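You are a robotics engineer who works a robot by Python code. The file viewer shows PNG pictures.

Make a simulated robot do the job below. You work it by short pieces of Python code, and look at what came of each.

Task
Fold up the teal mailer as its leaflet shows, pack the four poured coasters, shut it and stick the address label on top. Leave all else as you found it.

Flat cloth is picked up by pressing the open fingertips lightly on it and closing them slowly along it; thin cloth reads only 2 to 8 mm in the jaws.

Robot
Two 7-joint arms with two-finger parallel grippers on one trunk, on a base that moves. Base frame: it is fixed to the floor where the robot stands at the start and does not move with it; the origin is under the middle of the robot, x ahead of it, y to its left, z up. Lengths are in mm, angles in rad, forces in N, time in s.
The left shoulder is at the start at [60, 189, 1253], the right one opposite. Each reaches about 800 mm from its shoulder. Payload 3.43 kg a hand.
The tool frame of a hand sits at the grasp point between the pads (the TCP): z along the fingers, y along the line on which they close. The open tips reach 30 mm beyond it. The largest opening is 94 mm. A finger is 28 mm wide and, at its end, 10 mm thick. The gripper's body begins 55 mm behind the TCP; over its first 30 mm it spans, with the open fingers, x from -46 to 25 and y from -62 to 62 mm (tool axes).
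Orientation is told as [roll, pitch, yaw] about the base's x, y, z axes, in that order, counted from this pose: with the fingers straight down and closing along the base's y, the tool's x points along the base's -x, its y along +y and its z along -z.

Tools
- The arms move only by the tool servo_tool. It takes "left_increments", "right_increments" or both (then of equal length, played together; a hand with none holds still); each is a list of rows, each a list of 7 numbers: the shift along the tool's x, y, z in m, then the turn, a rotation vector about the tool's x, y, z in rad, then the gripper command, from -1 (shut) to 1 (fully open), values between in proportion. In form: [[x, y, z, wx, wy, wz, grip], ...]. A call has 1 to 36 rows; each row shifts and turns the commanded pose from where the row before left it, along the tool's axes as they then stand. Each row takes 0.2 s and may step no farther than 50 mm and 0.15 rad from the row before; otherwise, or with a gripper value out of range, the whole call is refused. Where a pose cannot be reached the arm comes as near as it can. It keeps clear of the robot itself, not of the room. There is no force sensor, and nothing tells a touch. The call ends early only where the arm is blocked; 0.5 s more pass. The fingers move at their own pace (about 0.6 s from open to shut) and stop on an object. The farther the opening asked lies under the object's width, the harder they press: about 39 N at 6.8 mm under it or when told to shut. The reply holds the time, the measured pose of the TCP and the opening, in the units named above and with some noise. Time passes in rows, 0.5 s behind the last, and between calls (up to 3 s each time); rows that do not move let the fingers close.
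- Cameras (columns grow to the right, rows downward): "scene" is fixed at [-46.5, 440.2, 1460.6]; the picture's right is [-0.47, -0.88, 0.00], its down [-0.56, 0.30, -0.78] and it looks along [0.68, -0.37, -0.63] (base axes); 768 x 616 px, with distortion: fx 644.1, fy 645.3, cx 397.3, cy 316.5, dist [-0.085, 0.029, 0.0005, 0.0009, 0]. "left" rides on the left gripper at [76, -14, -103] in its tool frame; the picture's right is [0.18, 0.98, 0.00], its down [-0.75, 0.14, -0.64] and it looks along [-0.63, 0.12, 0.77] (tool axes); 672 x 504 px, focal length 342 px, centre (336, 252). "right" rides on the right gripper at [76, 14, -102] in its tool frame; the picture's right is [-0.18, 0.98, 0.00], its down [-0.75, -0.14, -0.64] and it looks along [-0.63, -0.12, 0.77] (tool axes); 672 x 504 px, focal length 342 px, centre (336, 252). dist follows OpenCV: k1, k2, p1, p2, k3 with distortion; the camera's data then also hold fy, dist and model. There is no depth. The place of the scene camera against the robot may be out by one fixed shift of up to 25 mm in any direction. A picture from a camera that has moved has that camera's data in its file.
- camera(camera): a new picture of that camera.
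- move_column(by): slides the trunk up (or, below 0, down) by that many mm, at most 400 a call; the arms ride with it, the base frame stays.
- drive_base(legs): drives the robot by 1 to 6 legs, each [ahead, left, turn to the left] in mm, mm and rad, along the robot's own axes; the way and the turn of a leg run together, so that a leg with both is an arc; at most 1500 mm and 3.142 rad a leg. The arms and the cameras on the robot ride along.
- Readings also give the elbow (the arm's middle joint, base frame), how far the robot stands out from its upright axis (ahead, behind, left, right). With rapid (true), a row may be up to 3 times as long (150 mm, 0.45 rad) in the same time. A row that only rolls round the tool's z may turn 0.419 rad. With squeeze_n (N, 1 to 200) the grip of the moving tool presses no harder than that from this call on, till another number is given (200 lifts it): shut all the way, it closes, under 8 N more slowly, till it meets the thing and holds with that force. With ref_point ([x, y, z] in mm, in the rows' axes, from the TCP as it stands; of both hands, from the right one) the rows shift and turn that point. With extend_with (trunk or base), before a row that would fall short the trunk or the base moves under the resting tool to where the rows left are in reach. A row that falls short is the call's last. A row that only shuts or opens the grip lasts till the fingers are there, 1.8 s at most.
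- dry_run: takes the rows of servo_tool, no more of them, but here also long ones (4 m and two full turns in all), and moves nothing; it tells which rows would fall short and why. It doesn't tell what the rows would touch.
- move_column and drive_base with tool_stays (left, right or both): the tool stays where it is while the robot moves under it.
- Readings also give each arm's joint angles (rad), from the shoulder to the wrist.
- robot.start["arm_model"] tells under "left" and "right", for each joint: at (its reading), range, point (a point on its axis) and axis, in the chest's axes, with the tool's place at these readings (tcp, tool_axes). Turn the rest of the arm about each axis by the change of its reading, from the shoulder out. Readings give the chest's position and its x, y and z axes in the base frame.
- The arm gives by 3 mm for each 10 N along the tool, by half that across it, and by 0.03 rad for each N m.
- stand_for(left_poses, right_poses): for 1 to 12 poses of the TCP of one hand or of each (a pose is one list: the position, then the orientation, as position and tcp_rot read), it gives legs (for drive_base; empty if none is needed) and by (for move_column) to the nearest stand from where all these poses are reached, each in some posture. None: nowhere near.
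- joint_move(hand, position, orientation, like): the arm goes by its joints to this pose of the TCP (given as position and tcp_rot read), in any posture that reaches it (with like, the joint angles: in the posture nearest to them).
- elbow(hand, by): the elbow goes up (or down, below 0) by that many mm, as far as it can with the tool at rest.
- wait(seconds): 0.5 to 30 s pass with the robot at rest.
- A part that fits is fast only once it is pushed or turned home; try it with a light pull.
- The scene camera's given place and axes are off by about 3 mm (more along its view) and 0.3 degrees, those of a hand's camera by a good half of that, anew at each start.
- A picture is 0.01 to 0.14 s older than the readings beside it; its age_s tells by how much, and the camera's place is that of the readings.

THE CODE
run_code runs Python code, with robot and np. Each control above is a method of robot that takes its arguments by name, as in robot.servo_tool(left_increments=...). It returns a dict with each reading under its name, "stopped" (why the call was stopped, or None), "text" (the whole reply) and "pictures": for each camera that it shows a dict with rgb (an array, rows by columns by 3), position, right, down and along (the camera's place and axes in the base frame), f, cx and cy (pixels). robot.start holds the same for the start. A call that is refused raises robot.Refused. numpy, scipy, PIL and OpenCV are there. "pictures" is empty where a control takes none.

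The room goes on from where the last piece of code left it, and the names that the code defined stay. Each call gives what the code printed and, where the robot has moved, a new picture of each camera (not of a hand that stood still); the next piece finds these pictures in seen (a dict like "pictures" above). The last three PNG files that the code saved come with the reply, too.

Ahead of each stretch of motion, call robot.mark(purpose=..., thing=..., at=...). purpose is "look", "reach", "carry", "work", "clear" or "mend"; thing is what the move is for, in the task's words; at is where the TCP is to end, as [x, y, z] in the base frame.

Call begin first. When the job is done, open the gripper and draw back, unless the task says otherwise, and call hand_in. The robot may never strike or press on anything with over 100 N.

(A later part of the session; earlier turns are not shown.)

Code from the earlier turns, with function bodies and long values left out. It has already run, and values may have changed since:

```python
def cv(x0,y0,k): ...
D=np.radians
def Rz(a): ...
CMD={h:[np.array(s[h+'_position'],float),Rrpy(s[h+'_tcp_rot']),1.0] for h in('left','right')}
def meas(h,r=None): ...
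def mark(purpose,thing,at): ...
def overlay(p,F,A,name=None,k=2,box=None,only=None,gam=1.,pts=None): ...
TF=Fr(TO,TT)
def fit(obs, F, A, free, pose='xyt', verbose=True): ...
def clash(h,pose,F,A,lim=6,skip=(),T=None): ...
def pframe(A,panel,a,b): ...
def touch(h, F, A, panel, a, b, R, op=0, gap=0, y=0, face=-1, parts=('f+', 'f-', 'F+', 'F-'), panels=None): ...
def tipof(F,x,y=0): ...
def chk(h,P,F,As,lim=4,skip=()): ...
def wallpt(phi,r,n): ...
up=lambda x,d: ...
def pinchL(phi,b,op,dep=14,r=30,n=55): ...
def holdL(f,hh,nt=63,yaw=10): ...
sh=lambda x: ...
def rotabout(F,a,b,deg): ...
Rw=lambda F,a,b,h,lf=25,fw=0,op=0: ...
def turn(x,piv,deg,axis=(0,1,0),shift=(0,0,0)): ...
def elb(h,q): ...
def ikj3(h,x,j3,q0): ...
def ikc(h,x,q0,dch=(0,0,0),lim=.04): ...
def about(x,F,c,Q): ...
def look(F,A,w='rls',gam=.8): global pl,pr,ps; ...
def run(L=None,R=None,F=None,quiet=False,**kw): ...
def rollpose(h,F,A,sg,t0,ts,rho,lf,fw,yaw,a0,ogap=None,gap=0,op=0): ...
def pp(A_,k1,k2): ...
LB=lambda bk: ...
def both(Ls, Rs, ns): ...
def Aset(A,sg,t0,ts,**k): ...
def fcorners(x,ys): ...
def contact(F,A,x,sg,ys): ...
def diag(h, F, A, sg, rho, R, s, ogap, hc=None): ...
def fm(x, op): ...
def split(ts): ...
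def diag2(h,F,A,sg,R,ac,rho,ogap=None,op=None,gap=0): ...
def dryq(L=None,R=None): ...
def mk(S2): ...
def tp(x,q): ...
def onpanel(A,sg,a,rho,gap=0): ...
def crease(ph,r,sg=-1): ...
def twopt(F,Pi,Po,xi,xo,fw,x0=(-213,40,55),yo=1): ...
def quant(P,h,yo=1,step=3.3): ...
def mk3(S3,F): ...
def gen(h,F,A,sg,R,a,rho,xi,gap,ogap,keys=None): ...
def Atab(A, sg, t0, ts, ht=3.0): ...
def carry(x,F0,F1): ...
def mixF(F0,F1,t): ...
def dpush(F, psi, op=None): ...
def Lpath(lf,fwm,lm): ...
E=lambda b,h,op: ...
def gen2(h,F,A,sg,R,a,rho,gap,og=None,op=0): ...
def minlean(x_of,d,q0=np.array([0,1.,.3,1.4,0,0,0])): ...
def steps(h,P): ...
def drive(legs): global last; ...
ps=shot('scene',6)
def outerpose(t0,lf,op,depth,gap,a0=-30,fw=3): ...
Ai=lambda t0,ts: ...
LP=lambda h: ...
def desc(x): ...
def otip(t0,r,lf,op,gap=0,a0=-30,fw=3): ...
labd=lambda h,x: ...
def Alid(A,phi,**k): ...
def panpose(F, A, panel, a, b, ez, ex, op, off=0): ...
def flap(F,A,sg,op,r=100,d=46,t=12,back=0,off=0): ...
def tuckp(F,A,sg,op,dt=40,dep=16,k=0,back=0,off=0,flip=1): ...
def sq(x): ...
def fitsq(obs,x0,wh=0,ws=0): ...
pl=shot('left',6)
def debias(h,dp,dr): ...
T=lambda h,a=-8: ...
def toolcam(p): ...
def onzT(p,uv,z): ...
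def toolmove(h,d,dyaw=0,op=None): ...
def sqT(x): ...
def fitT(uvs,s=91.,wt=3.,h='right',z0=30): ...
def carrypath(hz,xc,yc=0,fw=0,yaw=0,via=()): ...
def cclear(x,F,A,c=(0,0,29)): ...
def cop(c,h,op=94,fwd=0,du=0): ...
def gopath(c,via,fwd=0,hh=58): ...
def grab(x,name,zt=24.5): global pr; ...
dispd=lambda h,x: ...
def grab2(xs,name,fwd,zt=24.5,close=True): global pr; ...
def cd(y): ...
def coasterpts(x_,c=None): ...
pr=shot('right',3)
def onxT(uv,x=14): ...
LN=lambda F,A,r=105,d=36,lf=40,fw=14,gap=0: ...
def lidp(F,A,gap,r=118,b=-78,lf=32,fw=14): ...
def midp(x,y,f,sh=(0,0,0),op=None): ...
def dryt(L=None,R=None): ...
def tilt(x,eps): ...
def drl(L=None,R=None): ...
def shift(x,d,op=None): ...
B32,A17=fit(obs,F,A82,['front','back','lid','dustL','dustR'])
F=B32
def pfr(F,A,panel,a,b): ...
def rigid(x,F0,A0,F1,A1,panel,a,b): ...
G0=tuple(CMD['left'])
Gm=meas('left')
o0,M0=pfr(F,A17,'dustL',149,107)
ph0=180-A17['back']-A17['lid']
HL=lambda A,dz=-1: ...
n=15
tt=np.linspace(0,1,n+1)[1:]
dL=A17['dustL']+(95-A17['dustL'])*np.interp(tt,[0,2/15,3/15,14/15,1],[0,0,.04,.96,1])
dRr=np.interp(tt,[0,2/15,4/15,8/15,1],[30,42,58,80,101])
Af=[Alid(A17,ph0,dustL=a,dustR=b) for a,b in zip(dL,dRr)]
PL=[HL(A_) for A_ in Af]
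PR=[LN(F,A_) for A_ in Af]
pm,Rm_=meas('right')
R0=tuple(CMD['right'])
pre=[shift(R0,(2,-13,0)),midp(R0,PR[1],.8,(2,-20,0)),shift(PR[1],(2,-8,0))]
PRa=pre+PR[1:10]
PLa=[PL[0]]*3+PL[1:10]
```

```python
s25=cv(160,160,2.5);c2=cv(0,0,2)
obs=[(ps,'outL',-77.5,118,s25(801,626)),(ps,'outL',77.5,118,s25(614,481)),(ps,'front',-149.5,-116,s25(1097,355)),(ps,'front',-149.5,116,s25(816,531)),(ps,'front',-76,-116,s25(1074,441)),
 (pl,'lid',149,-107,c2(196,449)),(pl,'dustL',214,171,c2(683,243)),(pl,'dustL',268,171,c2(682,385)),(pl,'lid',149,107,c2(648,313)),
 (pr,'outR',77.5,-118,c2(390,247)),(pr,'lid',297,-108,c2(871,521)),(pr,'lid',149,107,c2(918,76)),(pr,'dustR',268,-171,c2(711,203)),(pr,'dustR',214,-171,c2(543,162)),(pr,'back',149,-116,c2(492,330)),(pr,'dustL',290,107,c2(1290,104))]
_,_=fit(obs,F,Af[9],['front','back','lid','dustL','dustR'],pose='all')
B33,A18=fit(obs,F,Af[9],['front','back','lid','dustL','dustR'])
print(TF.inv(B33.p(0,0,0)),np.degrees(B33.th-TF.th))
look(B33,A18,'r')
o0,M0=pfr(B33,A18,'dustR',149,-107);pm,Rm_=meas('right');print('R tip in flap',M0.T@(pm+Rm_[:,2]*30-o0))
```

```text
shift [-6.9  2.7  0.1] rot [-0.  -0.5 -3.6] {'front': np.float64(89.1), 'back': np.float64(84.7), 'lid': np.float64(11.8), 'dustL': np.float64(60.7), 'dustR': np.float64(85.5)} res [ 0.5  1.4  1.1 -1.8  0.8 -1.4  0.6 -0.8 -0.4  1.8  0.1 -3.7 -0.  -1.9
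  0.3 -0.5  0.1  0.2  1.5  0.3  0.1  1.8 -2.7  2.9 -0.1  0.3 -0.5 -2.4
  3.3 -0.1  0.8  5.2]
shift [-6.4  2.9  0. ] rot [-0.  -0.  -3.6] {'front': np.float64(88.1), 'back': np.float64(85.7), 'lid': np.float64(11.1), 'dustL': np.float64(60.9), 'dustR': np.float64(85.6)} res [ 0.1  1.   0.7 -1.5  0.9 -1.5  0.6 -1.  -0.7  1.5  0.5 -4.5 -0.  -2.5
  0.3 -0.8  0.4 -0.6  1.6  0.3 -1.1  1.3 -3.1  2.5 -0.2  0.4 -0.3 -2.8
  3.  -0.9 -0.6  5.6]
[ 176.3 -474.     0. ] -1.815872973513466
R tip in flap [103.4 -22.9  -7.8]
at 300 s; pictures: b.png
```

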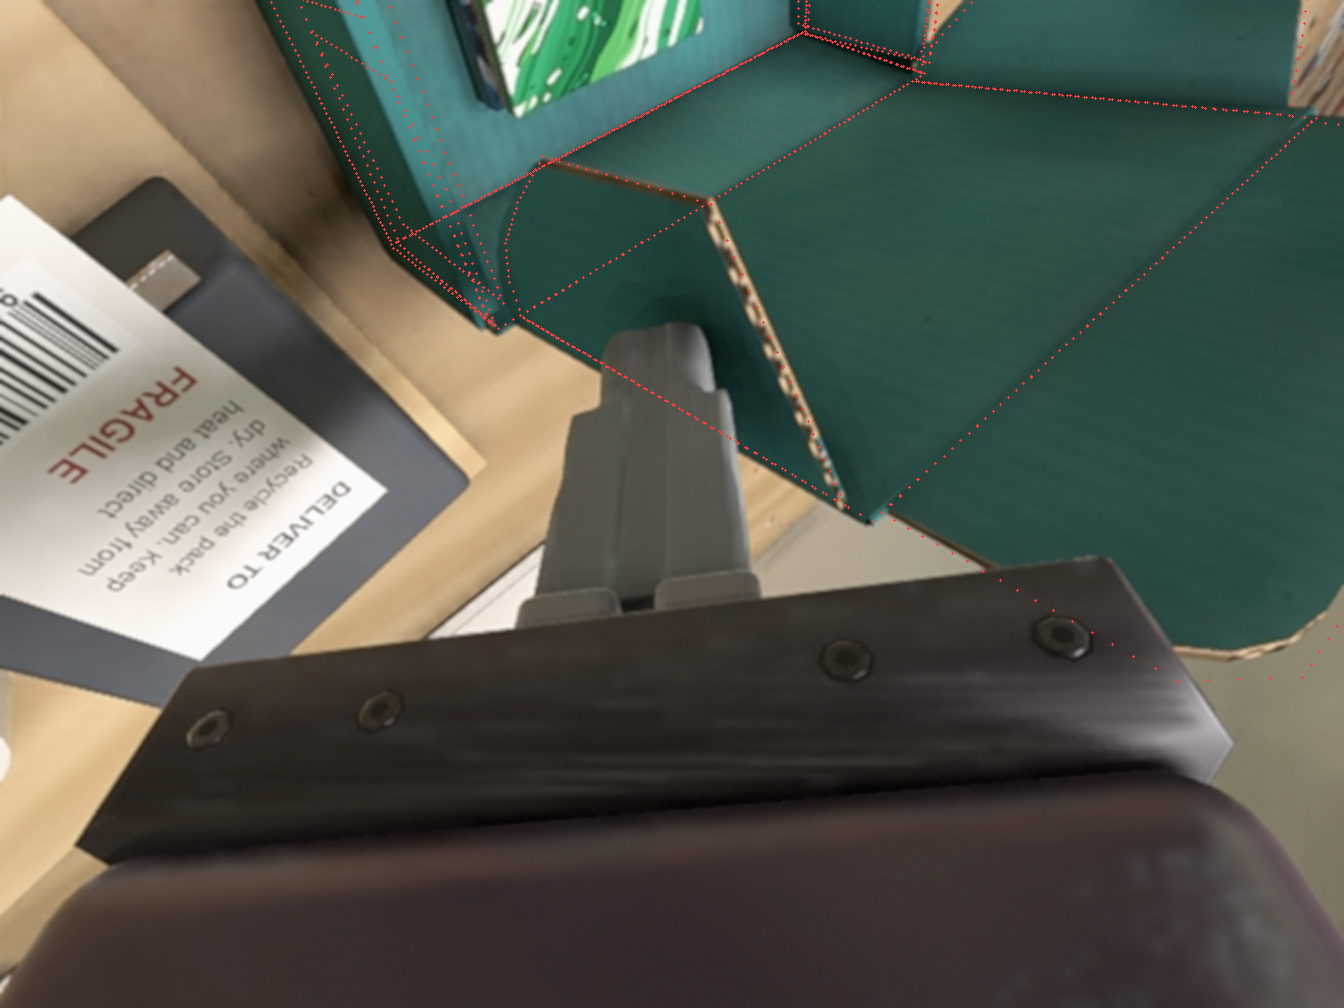

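```python
F=B33;ph0=180-A18['back']-A18['lid'];print(ph0)
G0=tuple(CMD['left']);R0=tuple(CMD['right']);cpt=np.array([12,7,28.])
print('x axis in box',F.R.T@R0[1][:,0],'z',F.R.T@R0[1][:,2])
o0,M0=pfr(F,A18,'dustR',149,-107);cflap=M0.T@(R0[0]+R0[1]@cpt-o0);print('contact in flap',cflap,'back corner',M0.T@(R0[0]+R0[1]@[-12,7,28]-o0))
HL=lambda A,dz=0:up(rigid(G0,F,A18,F,A,'dustL',249,153),dz)
def HR(A,yw):
    o,M=pfr(F,A,'dustR',149,-107);R=Rz(D(yw))@R0[1];return (o+M@cflap-R@cpt,R,-1.)
dLs=[65,72,79,86,92,96];dRs=[87,89,91,93,95,97];yws=[-2,-5,-8,-11,-14,-16]
Af=[Alid(A18,ph0,dustL=a,dustR=b) for a,b in zip(dLs,dRs)]
phs=[80,75,70,65,60,54,48,43,40];As3=[Alid(A18,p_,dustL=96,dustR=97) for p_ in phs]
PL=[HL(A_) for A_ in Af];PR=[HR(A_,y) for A_,y in zip(Af,yws)]+[HR(A_,-16) for A_ in As3]
for r_,A_ in zip(PR,Af+As3):
    o,M=pfr(F,A_,'dustR',149,-107);print(tipof(F,r_),'back corner',(M.T@(r_[0]+r_[1]@[-12,7,28]-o)).round(1),clash('right',r_,F,A_,lim=6,skip=('dustR',)),labd('right',r_))
out=[]
for eps in np.arange(-2,3.1,.5):
    K2=PL+[tilt(HL(A_),eps*w_) for A_,w_ in zip(As3,(1,1,1,1,.5,0,0,0,0))]
    tx=drl(L=K2,R=PR);out.append((float(eps),'OK' if 'every row' in tx else tx[:40]))
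print(out)
```

```text
83.24271462569497
x axis in box [-1.   0.1 -0.2] z [ 0.2  0.6 -0.7]
contact in flap [108.7 -35.5  -2.3] back corner [110.3 -11.9  -6.4]
[  46. -117.  175.] back corner [110.4 -11.9  -6.7] [] 111
[  46. -116.  175.] back corner [110.4 -12.   -7.1] [] 112
[  45. -116.  175.] back corner [110.4 -12.1  -7.5] [] 112
[  45. -115.  175.] back corner [110.4 -12.2  -7.8] [] 112
[  44. -114.  175.] back corner [110.5 -12.3  -8.2] [] 112
[  44. -113.  175.] back corner [110.5 -12.3  -8.2] [] 112
[  38. -113.  172.] back corner [109.3 -12.2  -8.2] [] 110
[  30. -113.  167.] back corner [107.3 -12.2  -8.2] [] 107
[  22. -113.  161.] back corner [105.4 -12.4  -8.2] [] 104
[  14. -113.  155.] back corner [103.5 -12.8  -8.3] [] 100
[   7. -113.  148.] back corner [101.6 -13.3  -8.3] [] 96
[  -1. -113.  139.] back corner [ 99.4 -14.2  -8.5] [] 91
[  -7. -113.  128.] back corner [ 97.3 -15.3  -8.6] [('palm', 'tuck', 6)] 85
[ -12. -113.  120.] back corner [ 95.7 -16.3  -8.7] [] 78
[ -14. -113.  114.] back corner [ 94.7 -17.   -8.8] [] 74
[(-2.0, 'OK'), (-1.5, 'OK'), (-1.0, 'OK'), (-0.5, 'OK'), (0.0, 'left hand would fall short: row 11, 12, '), (0.5, 'left hand would fall short: row 11, 12, '), (1.0, 'left hand would fall short: row 11, 12, '), (1.5, 'left hand would fall short: row 11, 12, '), (2.0, 'left hand would fall short: row 11, 12, '), (2.5, 'left hand would fall short: row 11, 12, '), (3.0, 'left hand would fall short: row 12, 13, ')]
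at 300 s; pictures: scene
```

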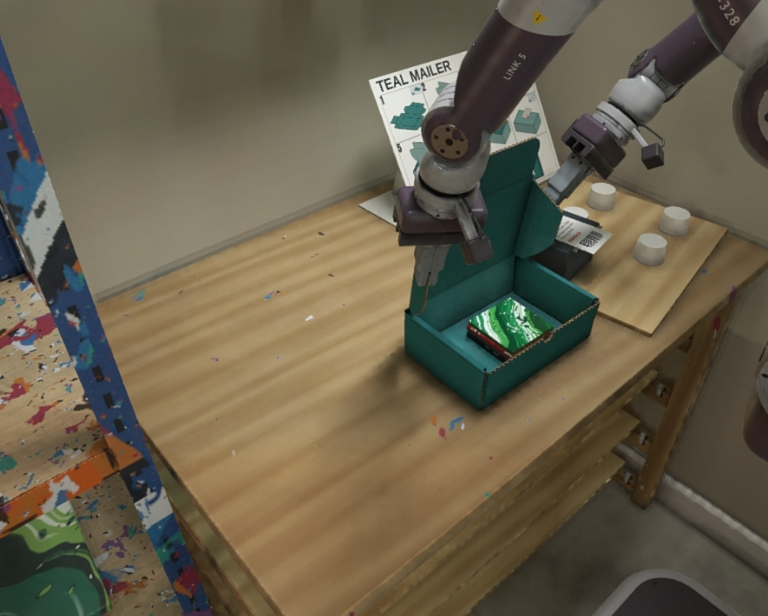

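```python
yws=[-1,-2.5,-4,-5.5,-7,-8]
PR=[HR(A_,y) for A_,y in zip(Af,yws)]
print(steps('left',PL),steps('right',PR),drl(L=PL,R=PR))
mark('work','dust flaps of the teal mailer',PL[-1][0])
run(L=PL,R=PR,F=F)
look(F,Af[-1],'rls')
```

```text
(np.float64(6.4), np.float64(0.122)) (np.float64(1.3), np.float64(0.026)) every row is in reach
left at [ 14.3 102.8 197. ] err [-0.3  0.6  3.9] rot err mrad [ -9.1 -17.4  -3.6] open 2.0 q [0.01, 0.67, -0.08, 2.04, -0.05, 0.23, 0.12]
right at [  35.5 -129.4  197.8] err [-1.   0.6  0.3] rot err mrad [-10.4  -1.2  -1.4] open 0.0 q [-0.08, 0.25, 0.97, 1.3, 1.29, 0.61, -0.82]
at 302 s; pictures: scene, right, left, b.png, c.png, a.png
```

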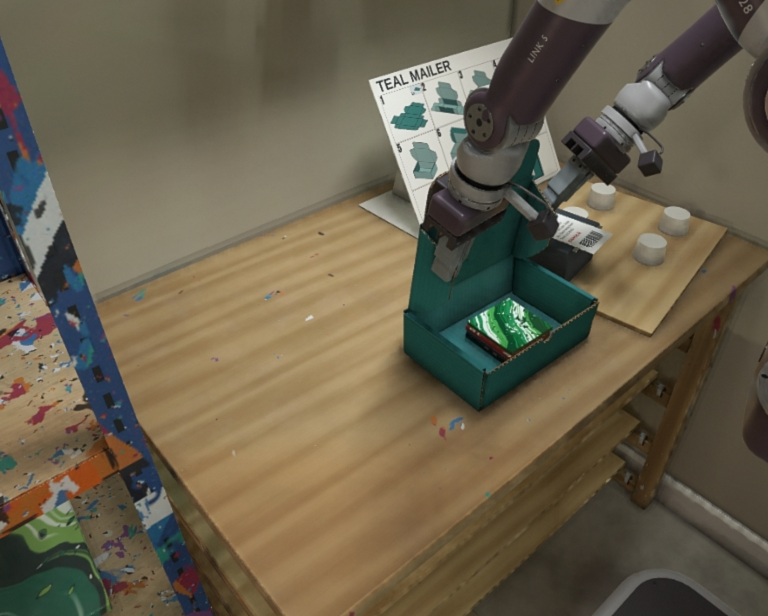

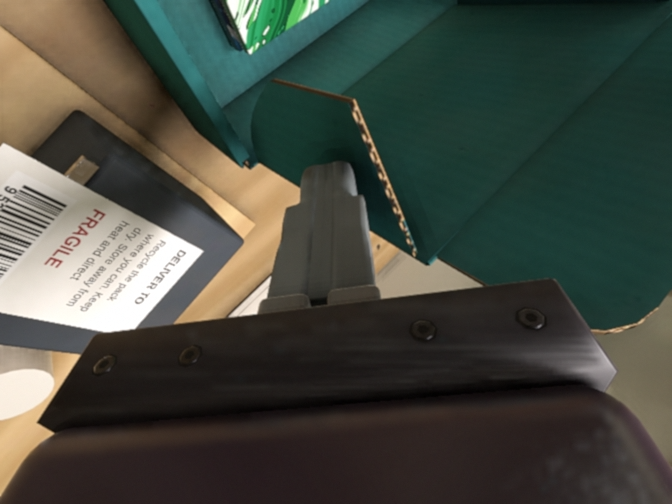

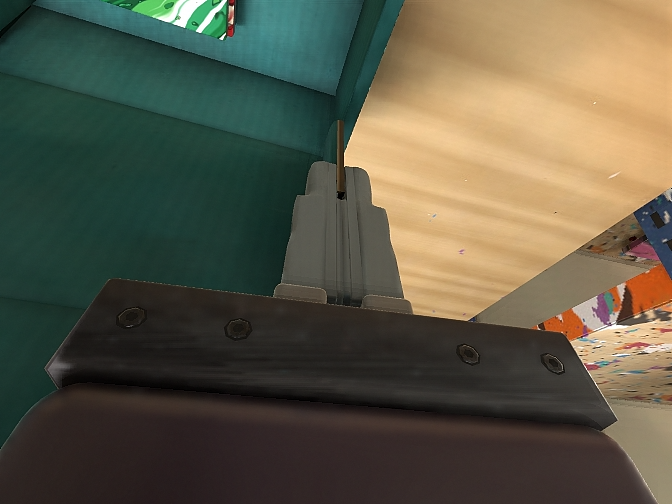

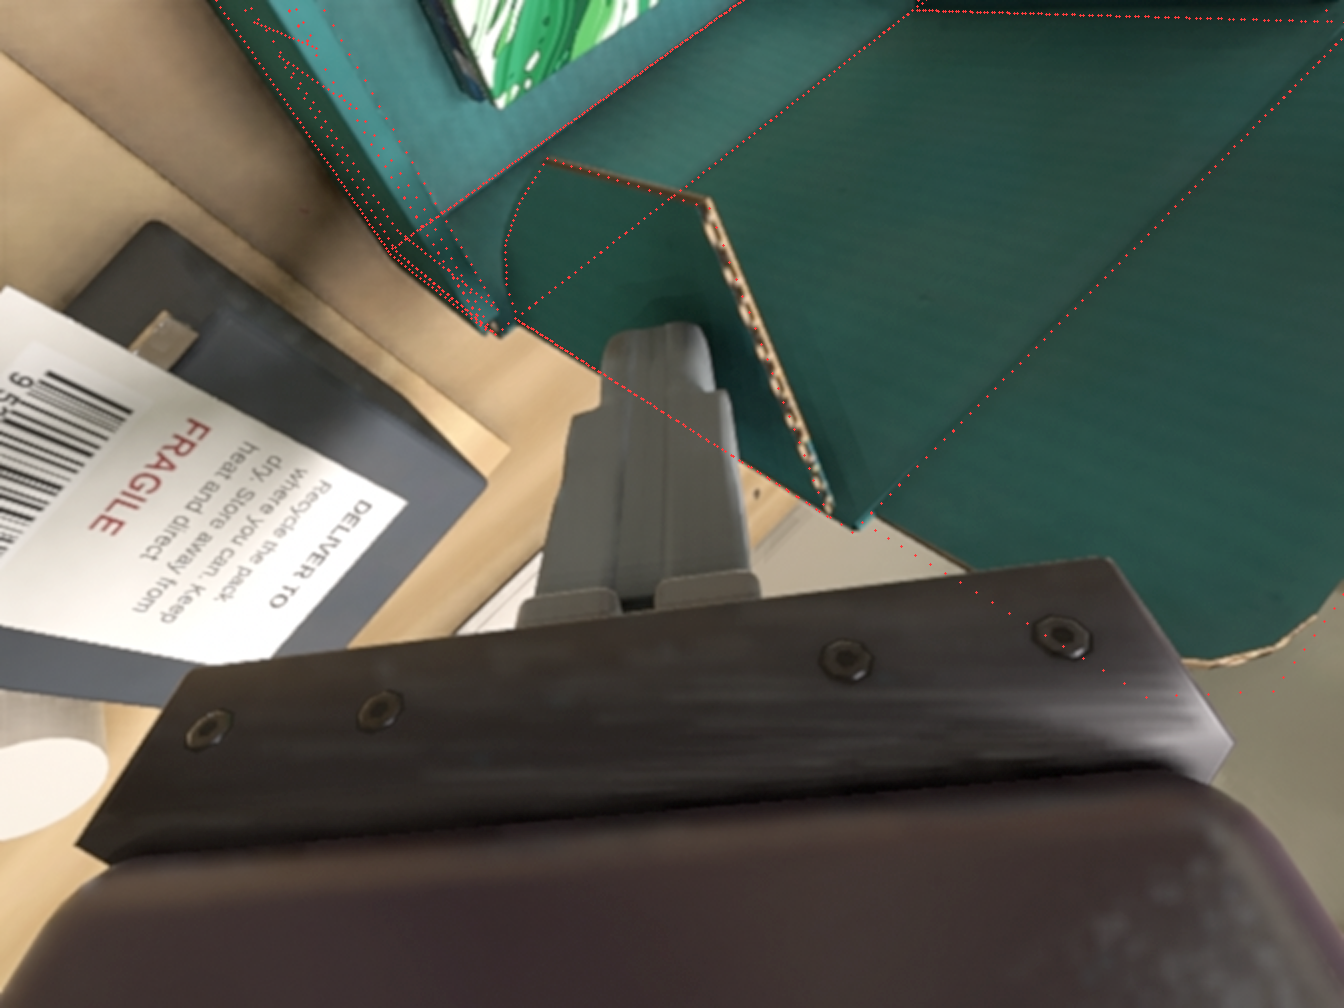

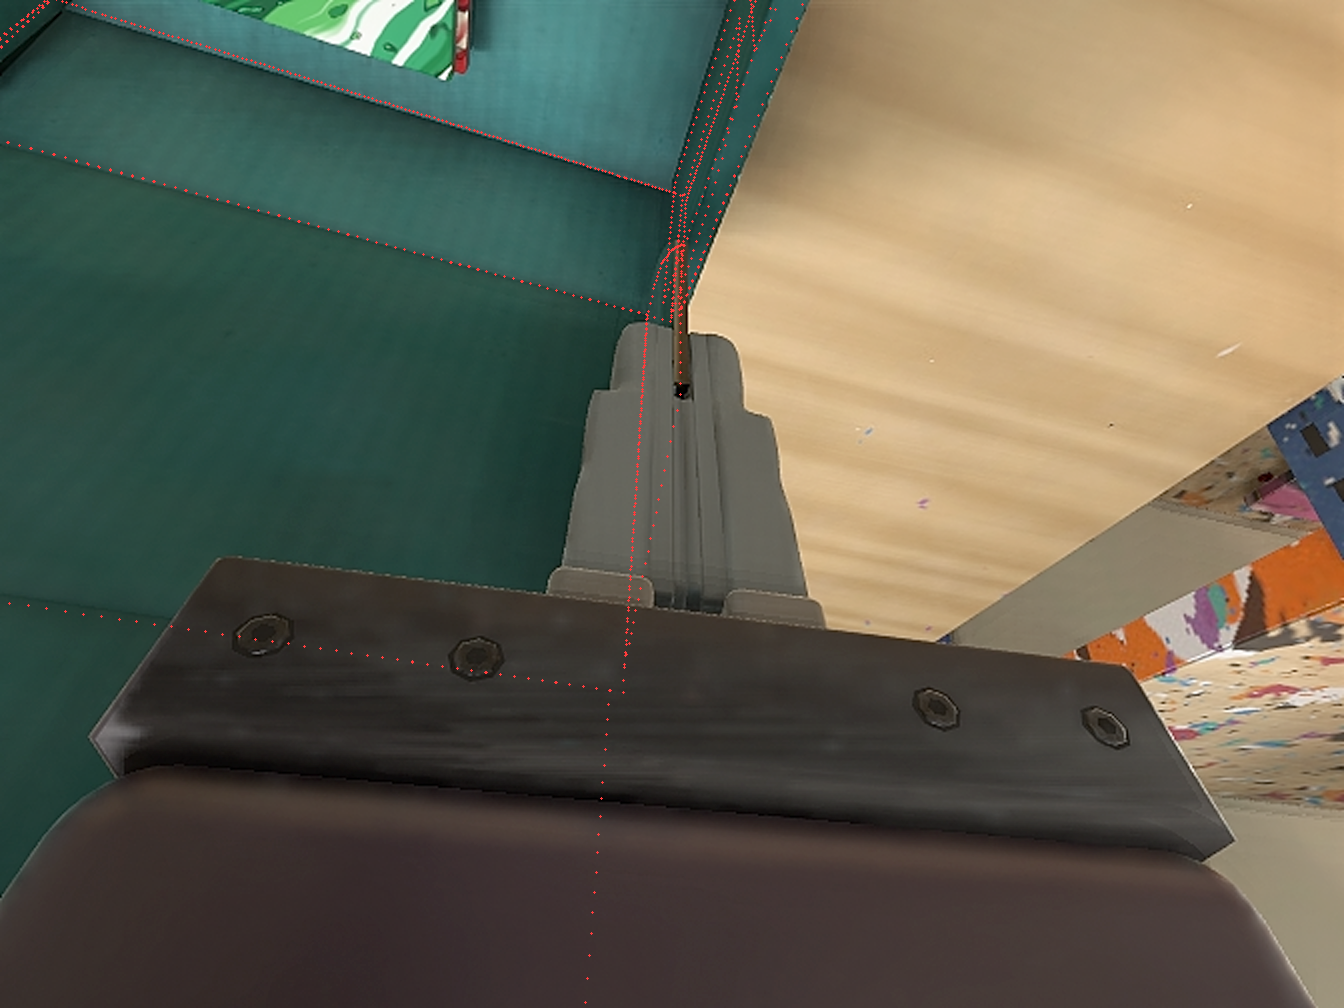

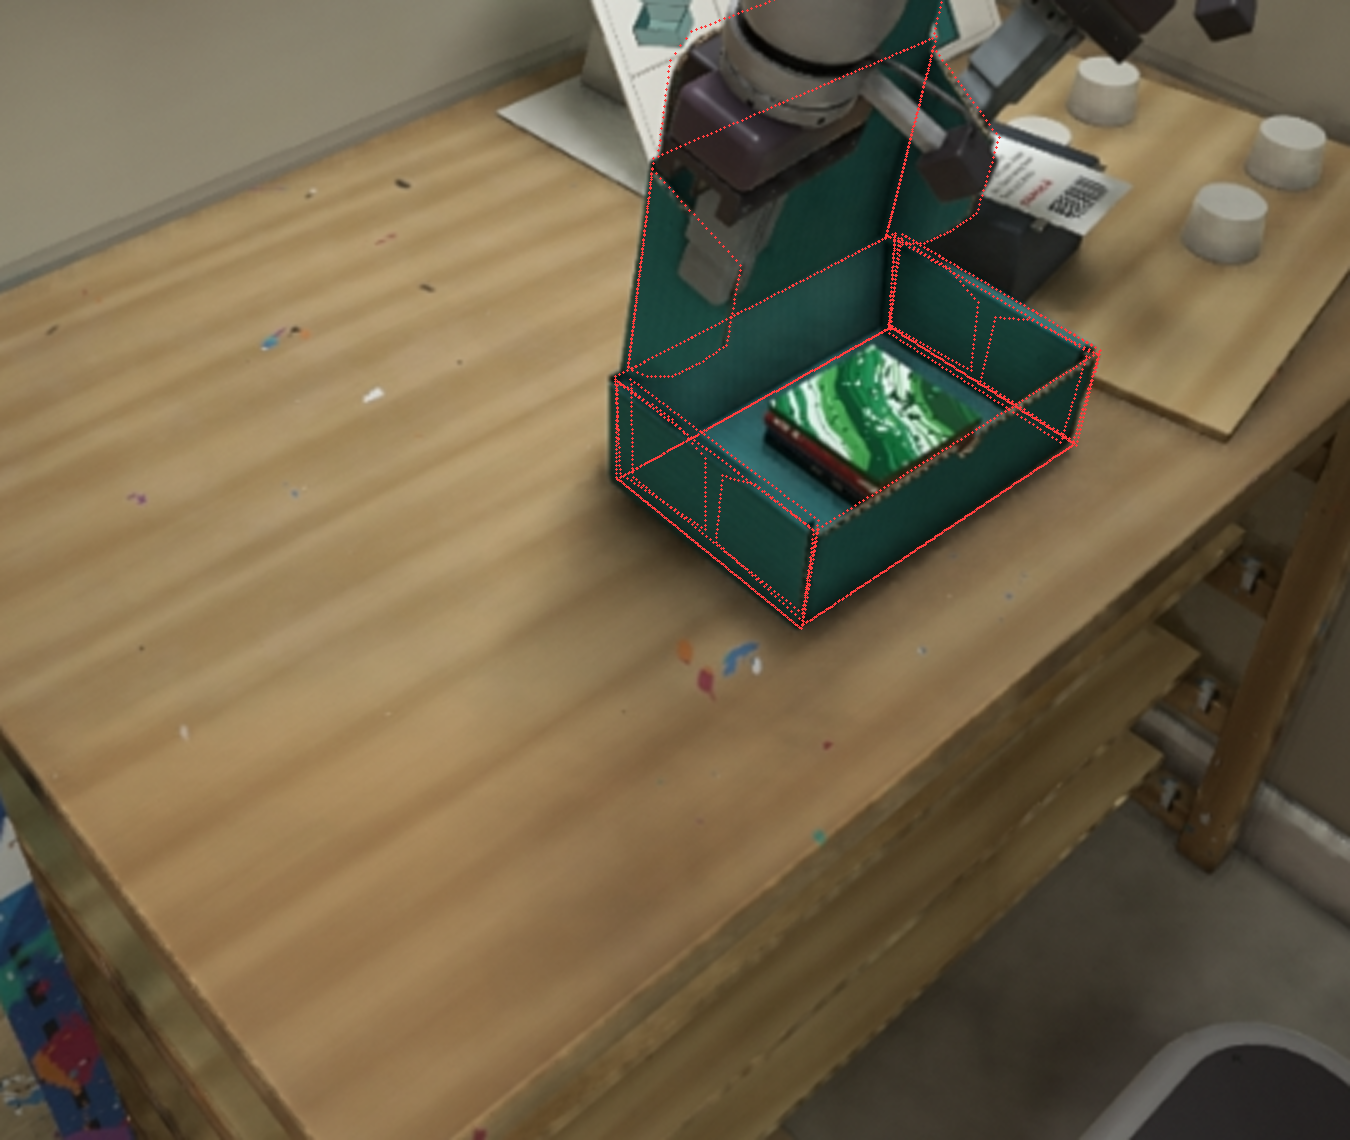

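```python
phs=[81,77,72,67,62,56.5,51,46,42,40];As3=[Alid(A18,p_,dustL=96,dustR=97) for p_ in phs]
PR=[HR(A_,y) for A_,y in zip(As3,np.linspace(-8,-4,10))]
wts=(.6,1,1,1,.6,.2,0,0,0,0);dzs=np.linspace(0,1.5,10)
out=[]
for eps in np.arange(-3.5,1.1,.25):
    K2=[tilt(HL(A_,dz),eps*w_) for A_,w_,dz in zip(As3,wts,dzs)]
    tx=drl(L=K2,R=PR);out.append((float(eps),'OK' if 'every row' in tx else tx[28:34]))
print(out)
for r_,l_,A_ in zip(PR,K2,As3): print(tipof(F,r_),clash('right',r_,F,A_,lim=8,skip=('dustR',)),tipof(F,l_),clash('left',l_,F,A_,lim=8,skip=('dustL',)))
```

```text
[(-3.5, 'row 5,'), (-3.25, 'row 5,'), (-3.0, 'row 5,'), (-2.75, 'row 5,'), (-2.5, 'row 5,'), (-2.25, 'row 5,'), (-2.0, 'OK'), (-1.75, 'OK'), (-1.5, 'OK'), (-1.25, 'OK'), (-1.0, 'OK'), (-0.75, 'OK'), (-0.5, 'row 5,'), (-0.25, 'row 5,'), (0.0, 'row 5,'), (0.25, 'row 5,'), (0.5, 'row 5,'), (0.75, 'row 5,'), (1.0, 'row 5,')]
[  41. -112.  173.] [] [ 19. 104. 162.] []
[  34. -112.  169.] [] [ 13. 104. 157.] []
[  26. -112.  164.] [] [  6. 104. 151.] []
[  18. -112.  158.] [] [ -0. 104. 145.] []
[  11. -112.  151.] [] [ -6. 104. 137.] []
[   4. -111.  142.] [] [-11. 103. 129.] []
[  -3. -111.  134.] [] [-16. 103. 120.] []
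[  -8. -111.  125.] [] [-19. 103. 111.] []
[ -11. -111.  118.] [] [-22. 103. 104.] []
[ -12. -111.  114.] [] [-22. 103. 101.] []
at 302 s; pictures: scene
```

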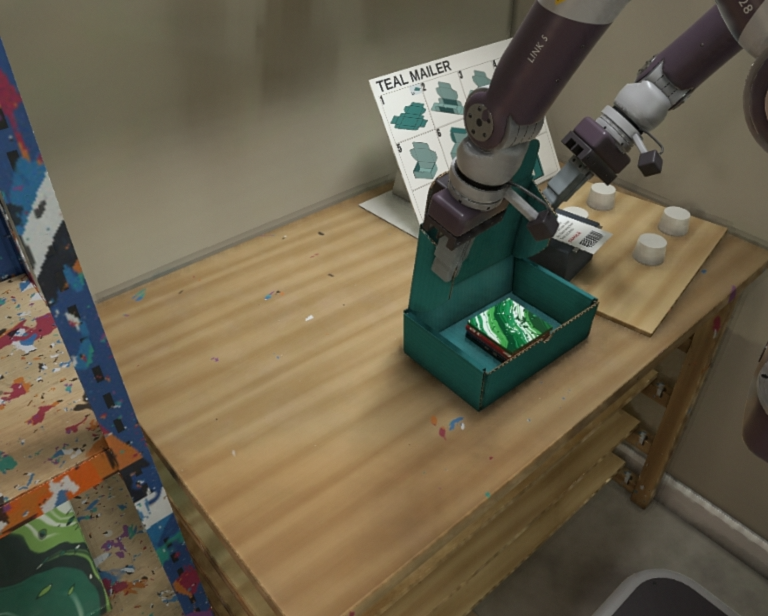

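```python
K2=[tilt(HL(A_,dz),-1.35*w_) for A_,w_,dz in zip(As3,wts,dzs)]
print(steps('left',K2),steps('right',PR),drl(L=K2,R=PR))
mark('work','lid of the teal mailer',K2[-1][0])
run(L=K2,R=PR,F=F)
look(F,As3[-1],'rls')
```

```text
(np.float64(12.9), np.float64(0.096)) (np.float64(10.9), np.float64(0.008)) every row is in reach
left at [-50.1 104.8 117.3] err [-2.1  2.6  0.6] rot err mrad [-5.9  4.1 -7.2] open 1.7 q [0.05, 0.86, 0.46, 2.27, -0.04, -1.46, 0.08]
right at [ -19.3 -129.7  135.9] err [ 0.6  0.  -0.5] rot err mrad [-4.3 -1.9 -0.1] open 0.0 q [-0.08, 0.19, 1.23, 1.28, 1.5, 0.62, -1.15]
at 304 s; pictures: scene, right, left, b.png, c.png, a.png
```

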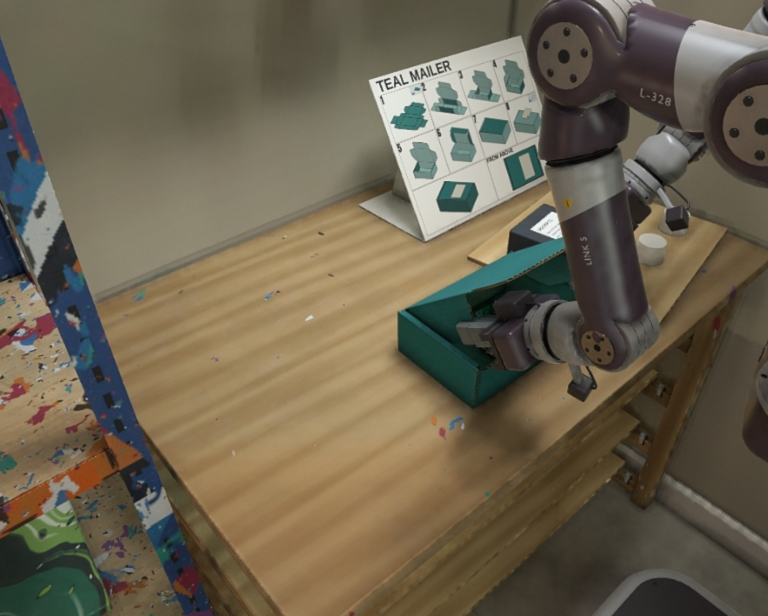

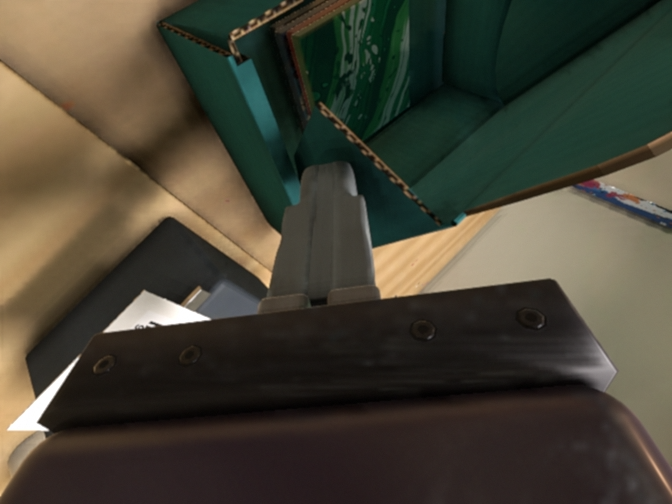

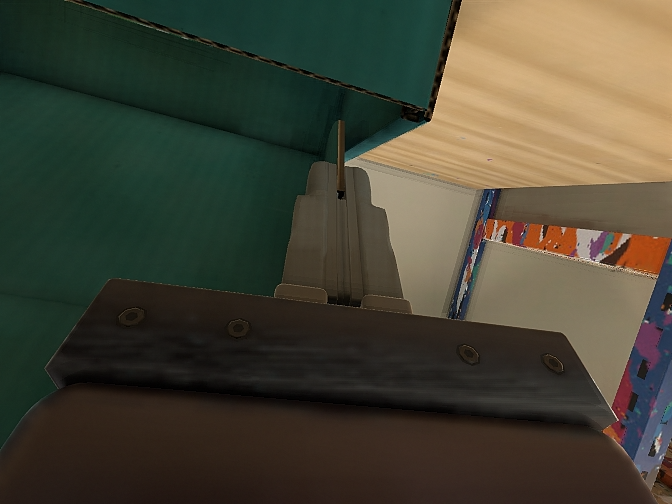

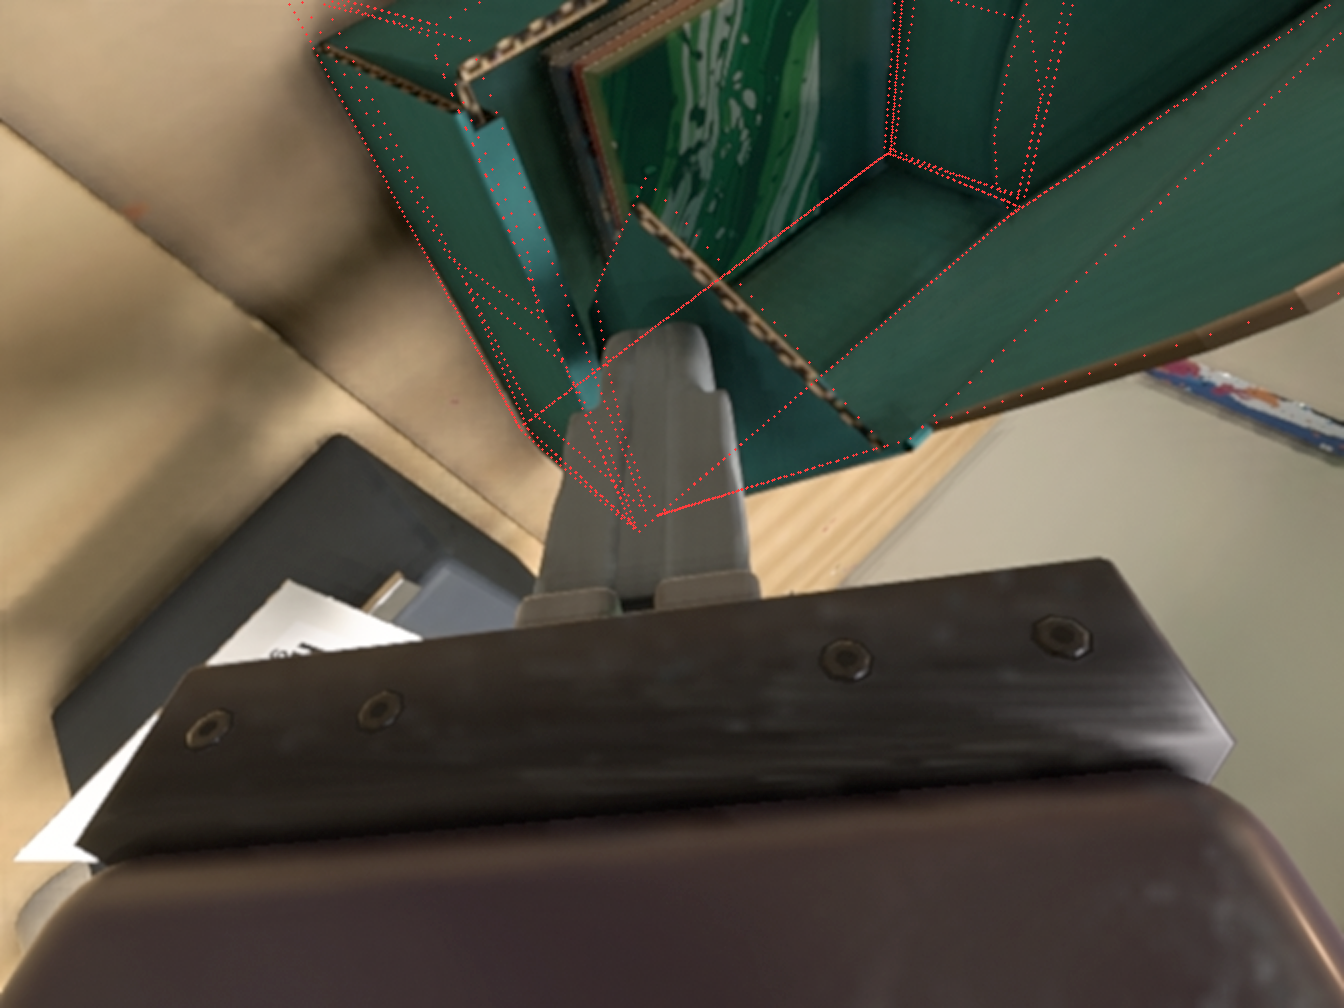

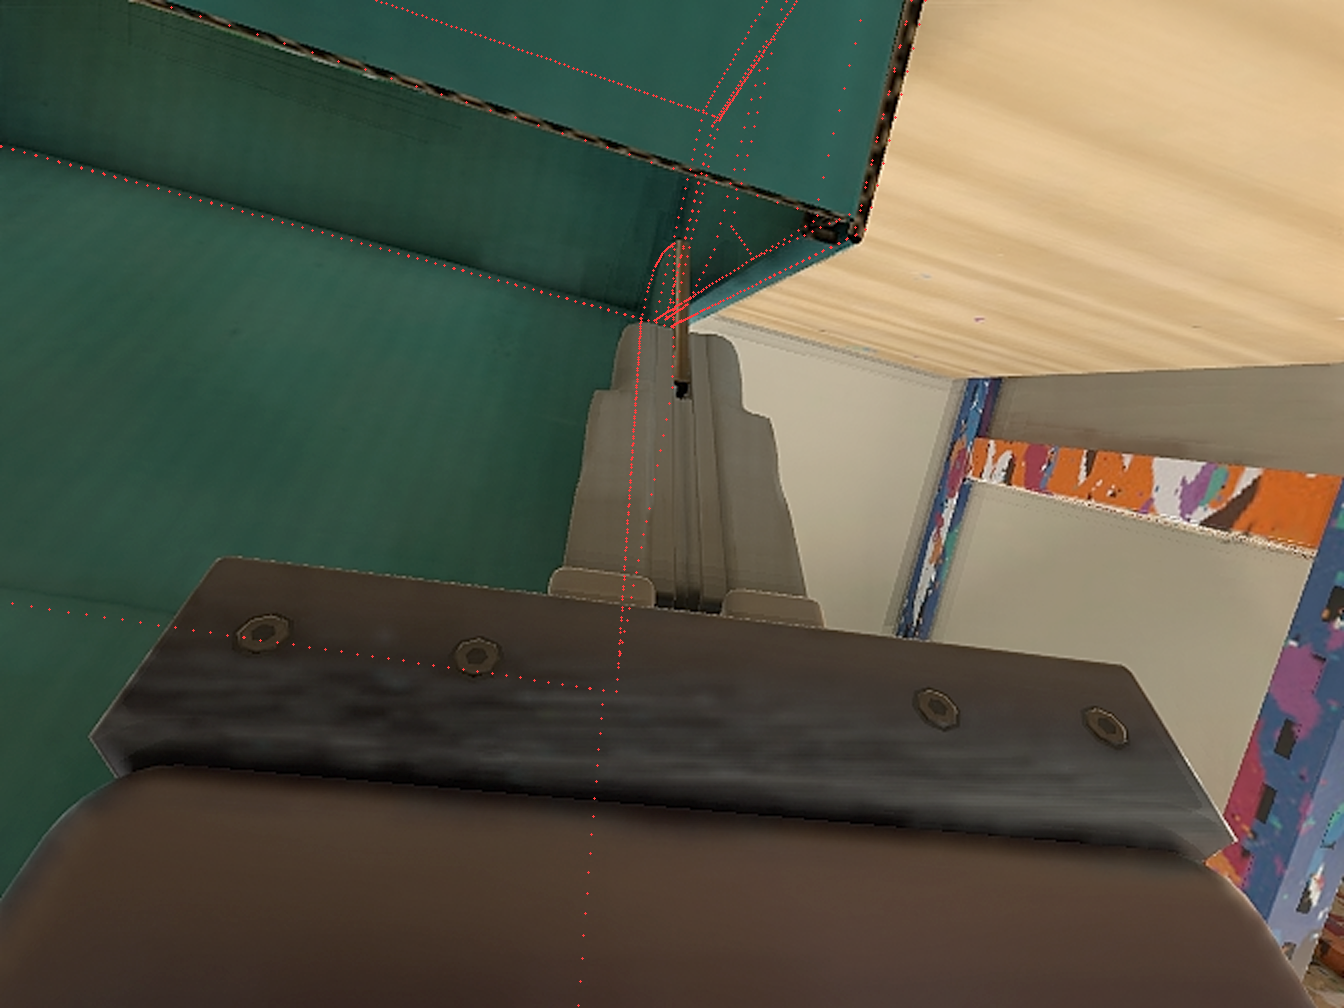

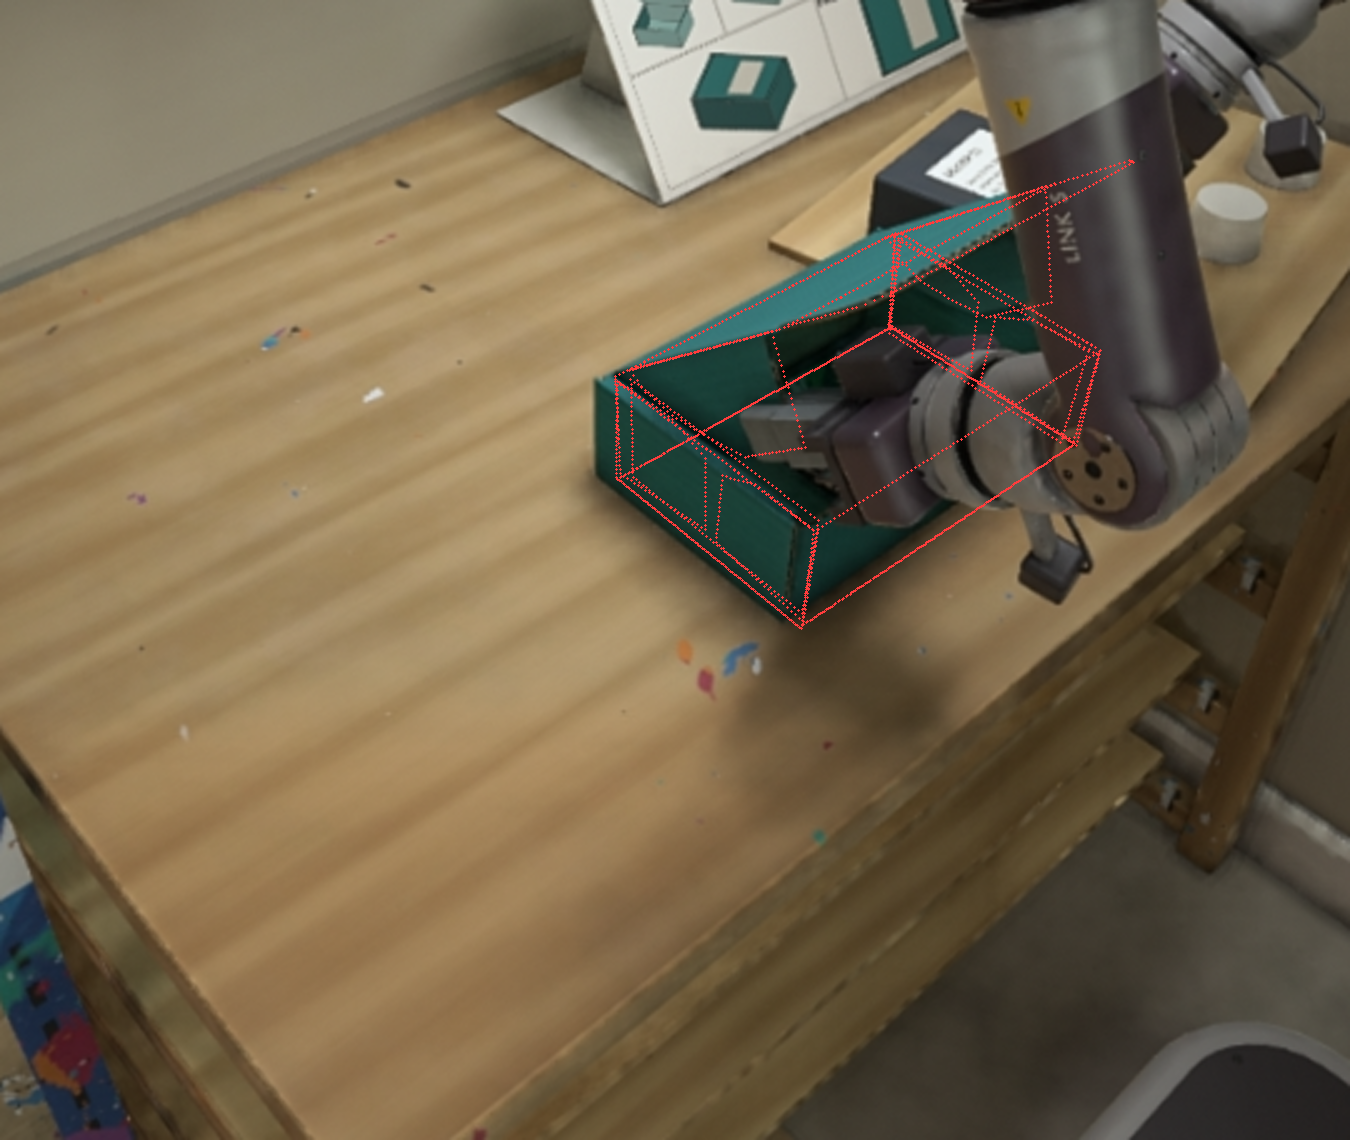

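```python
overlay(ps,F,None,'a.png',k=6,box=(385,220,585,420),gam=.6)
overlay(pl,F,None,'b.png',k=5,box=(260,40,480,220),gam=.55)
overlay(pr,F,None,'c.png',k=4,box=(150,0,480,260),gam=.6)
```

```text
at 304 s; pictures: a.png, b.png, c.png
```

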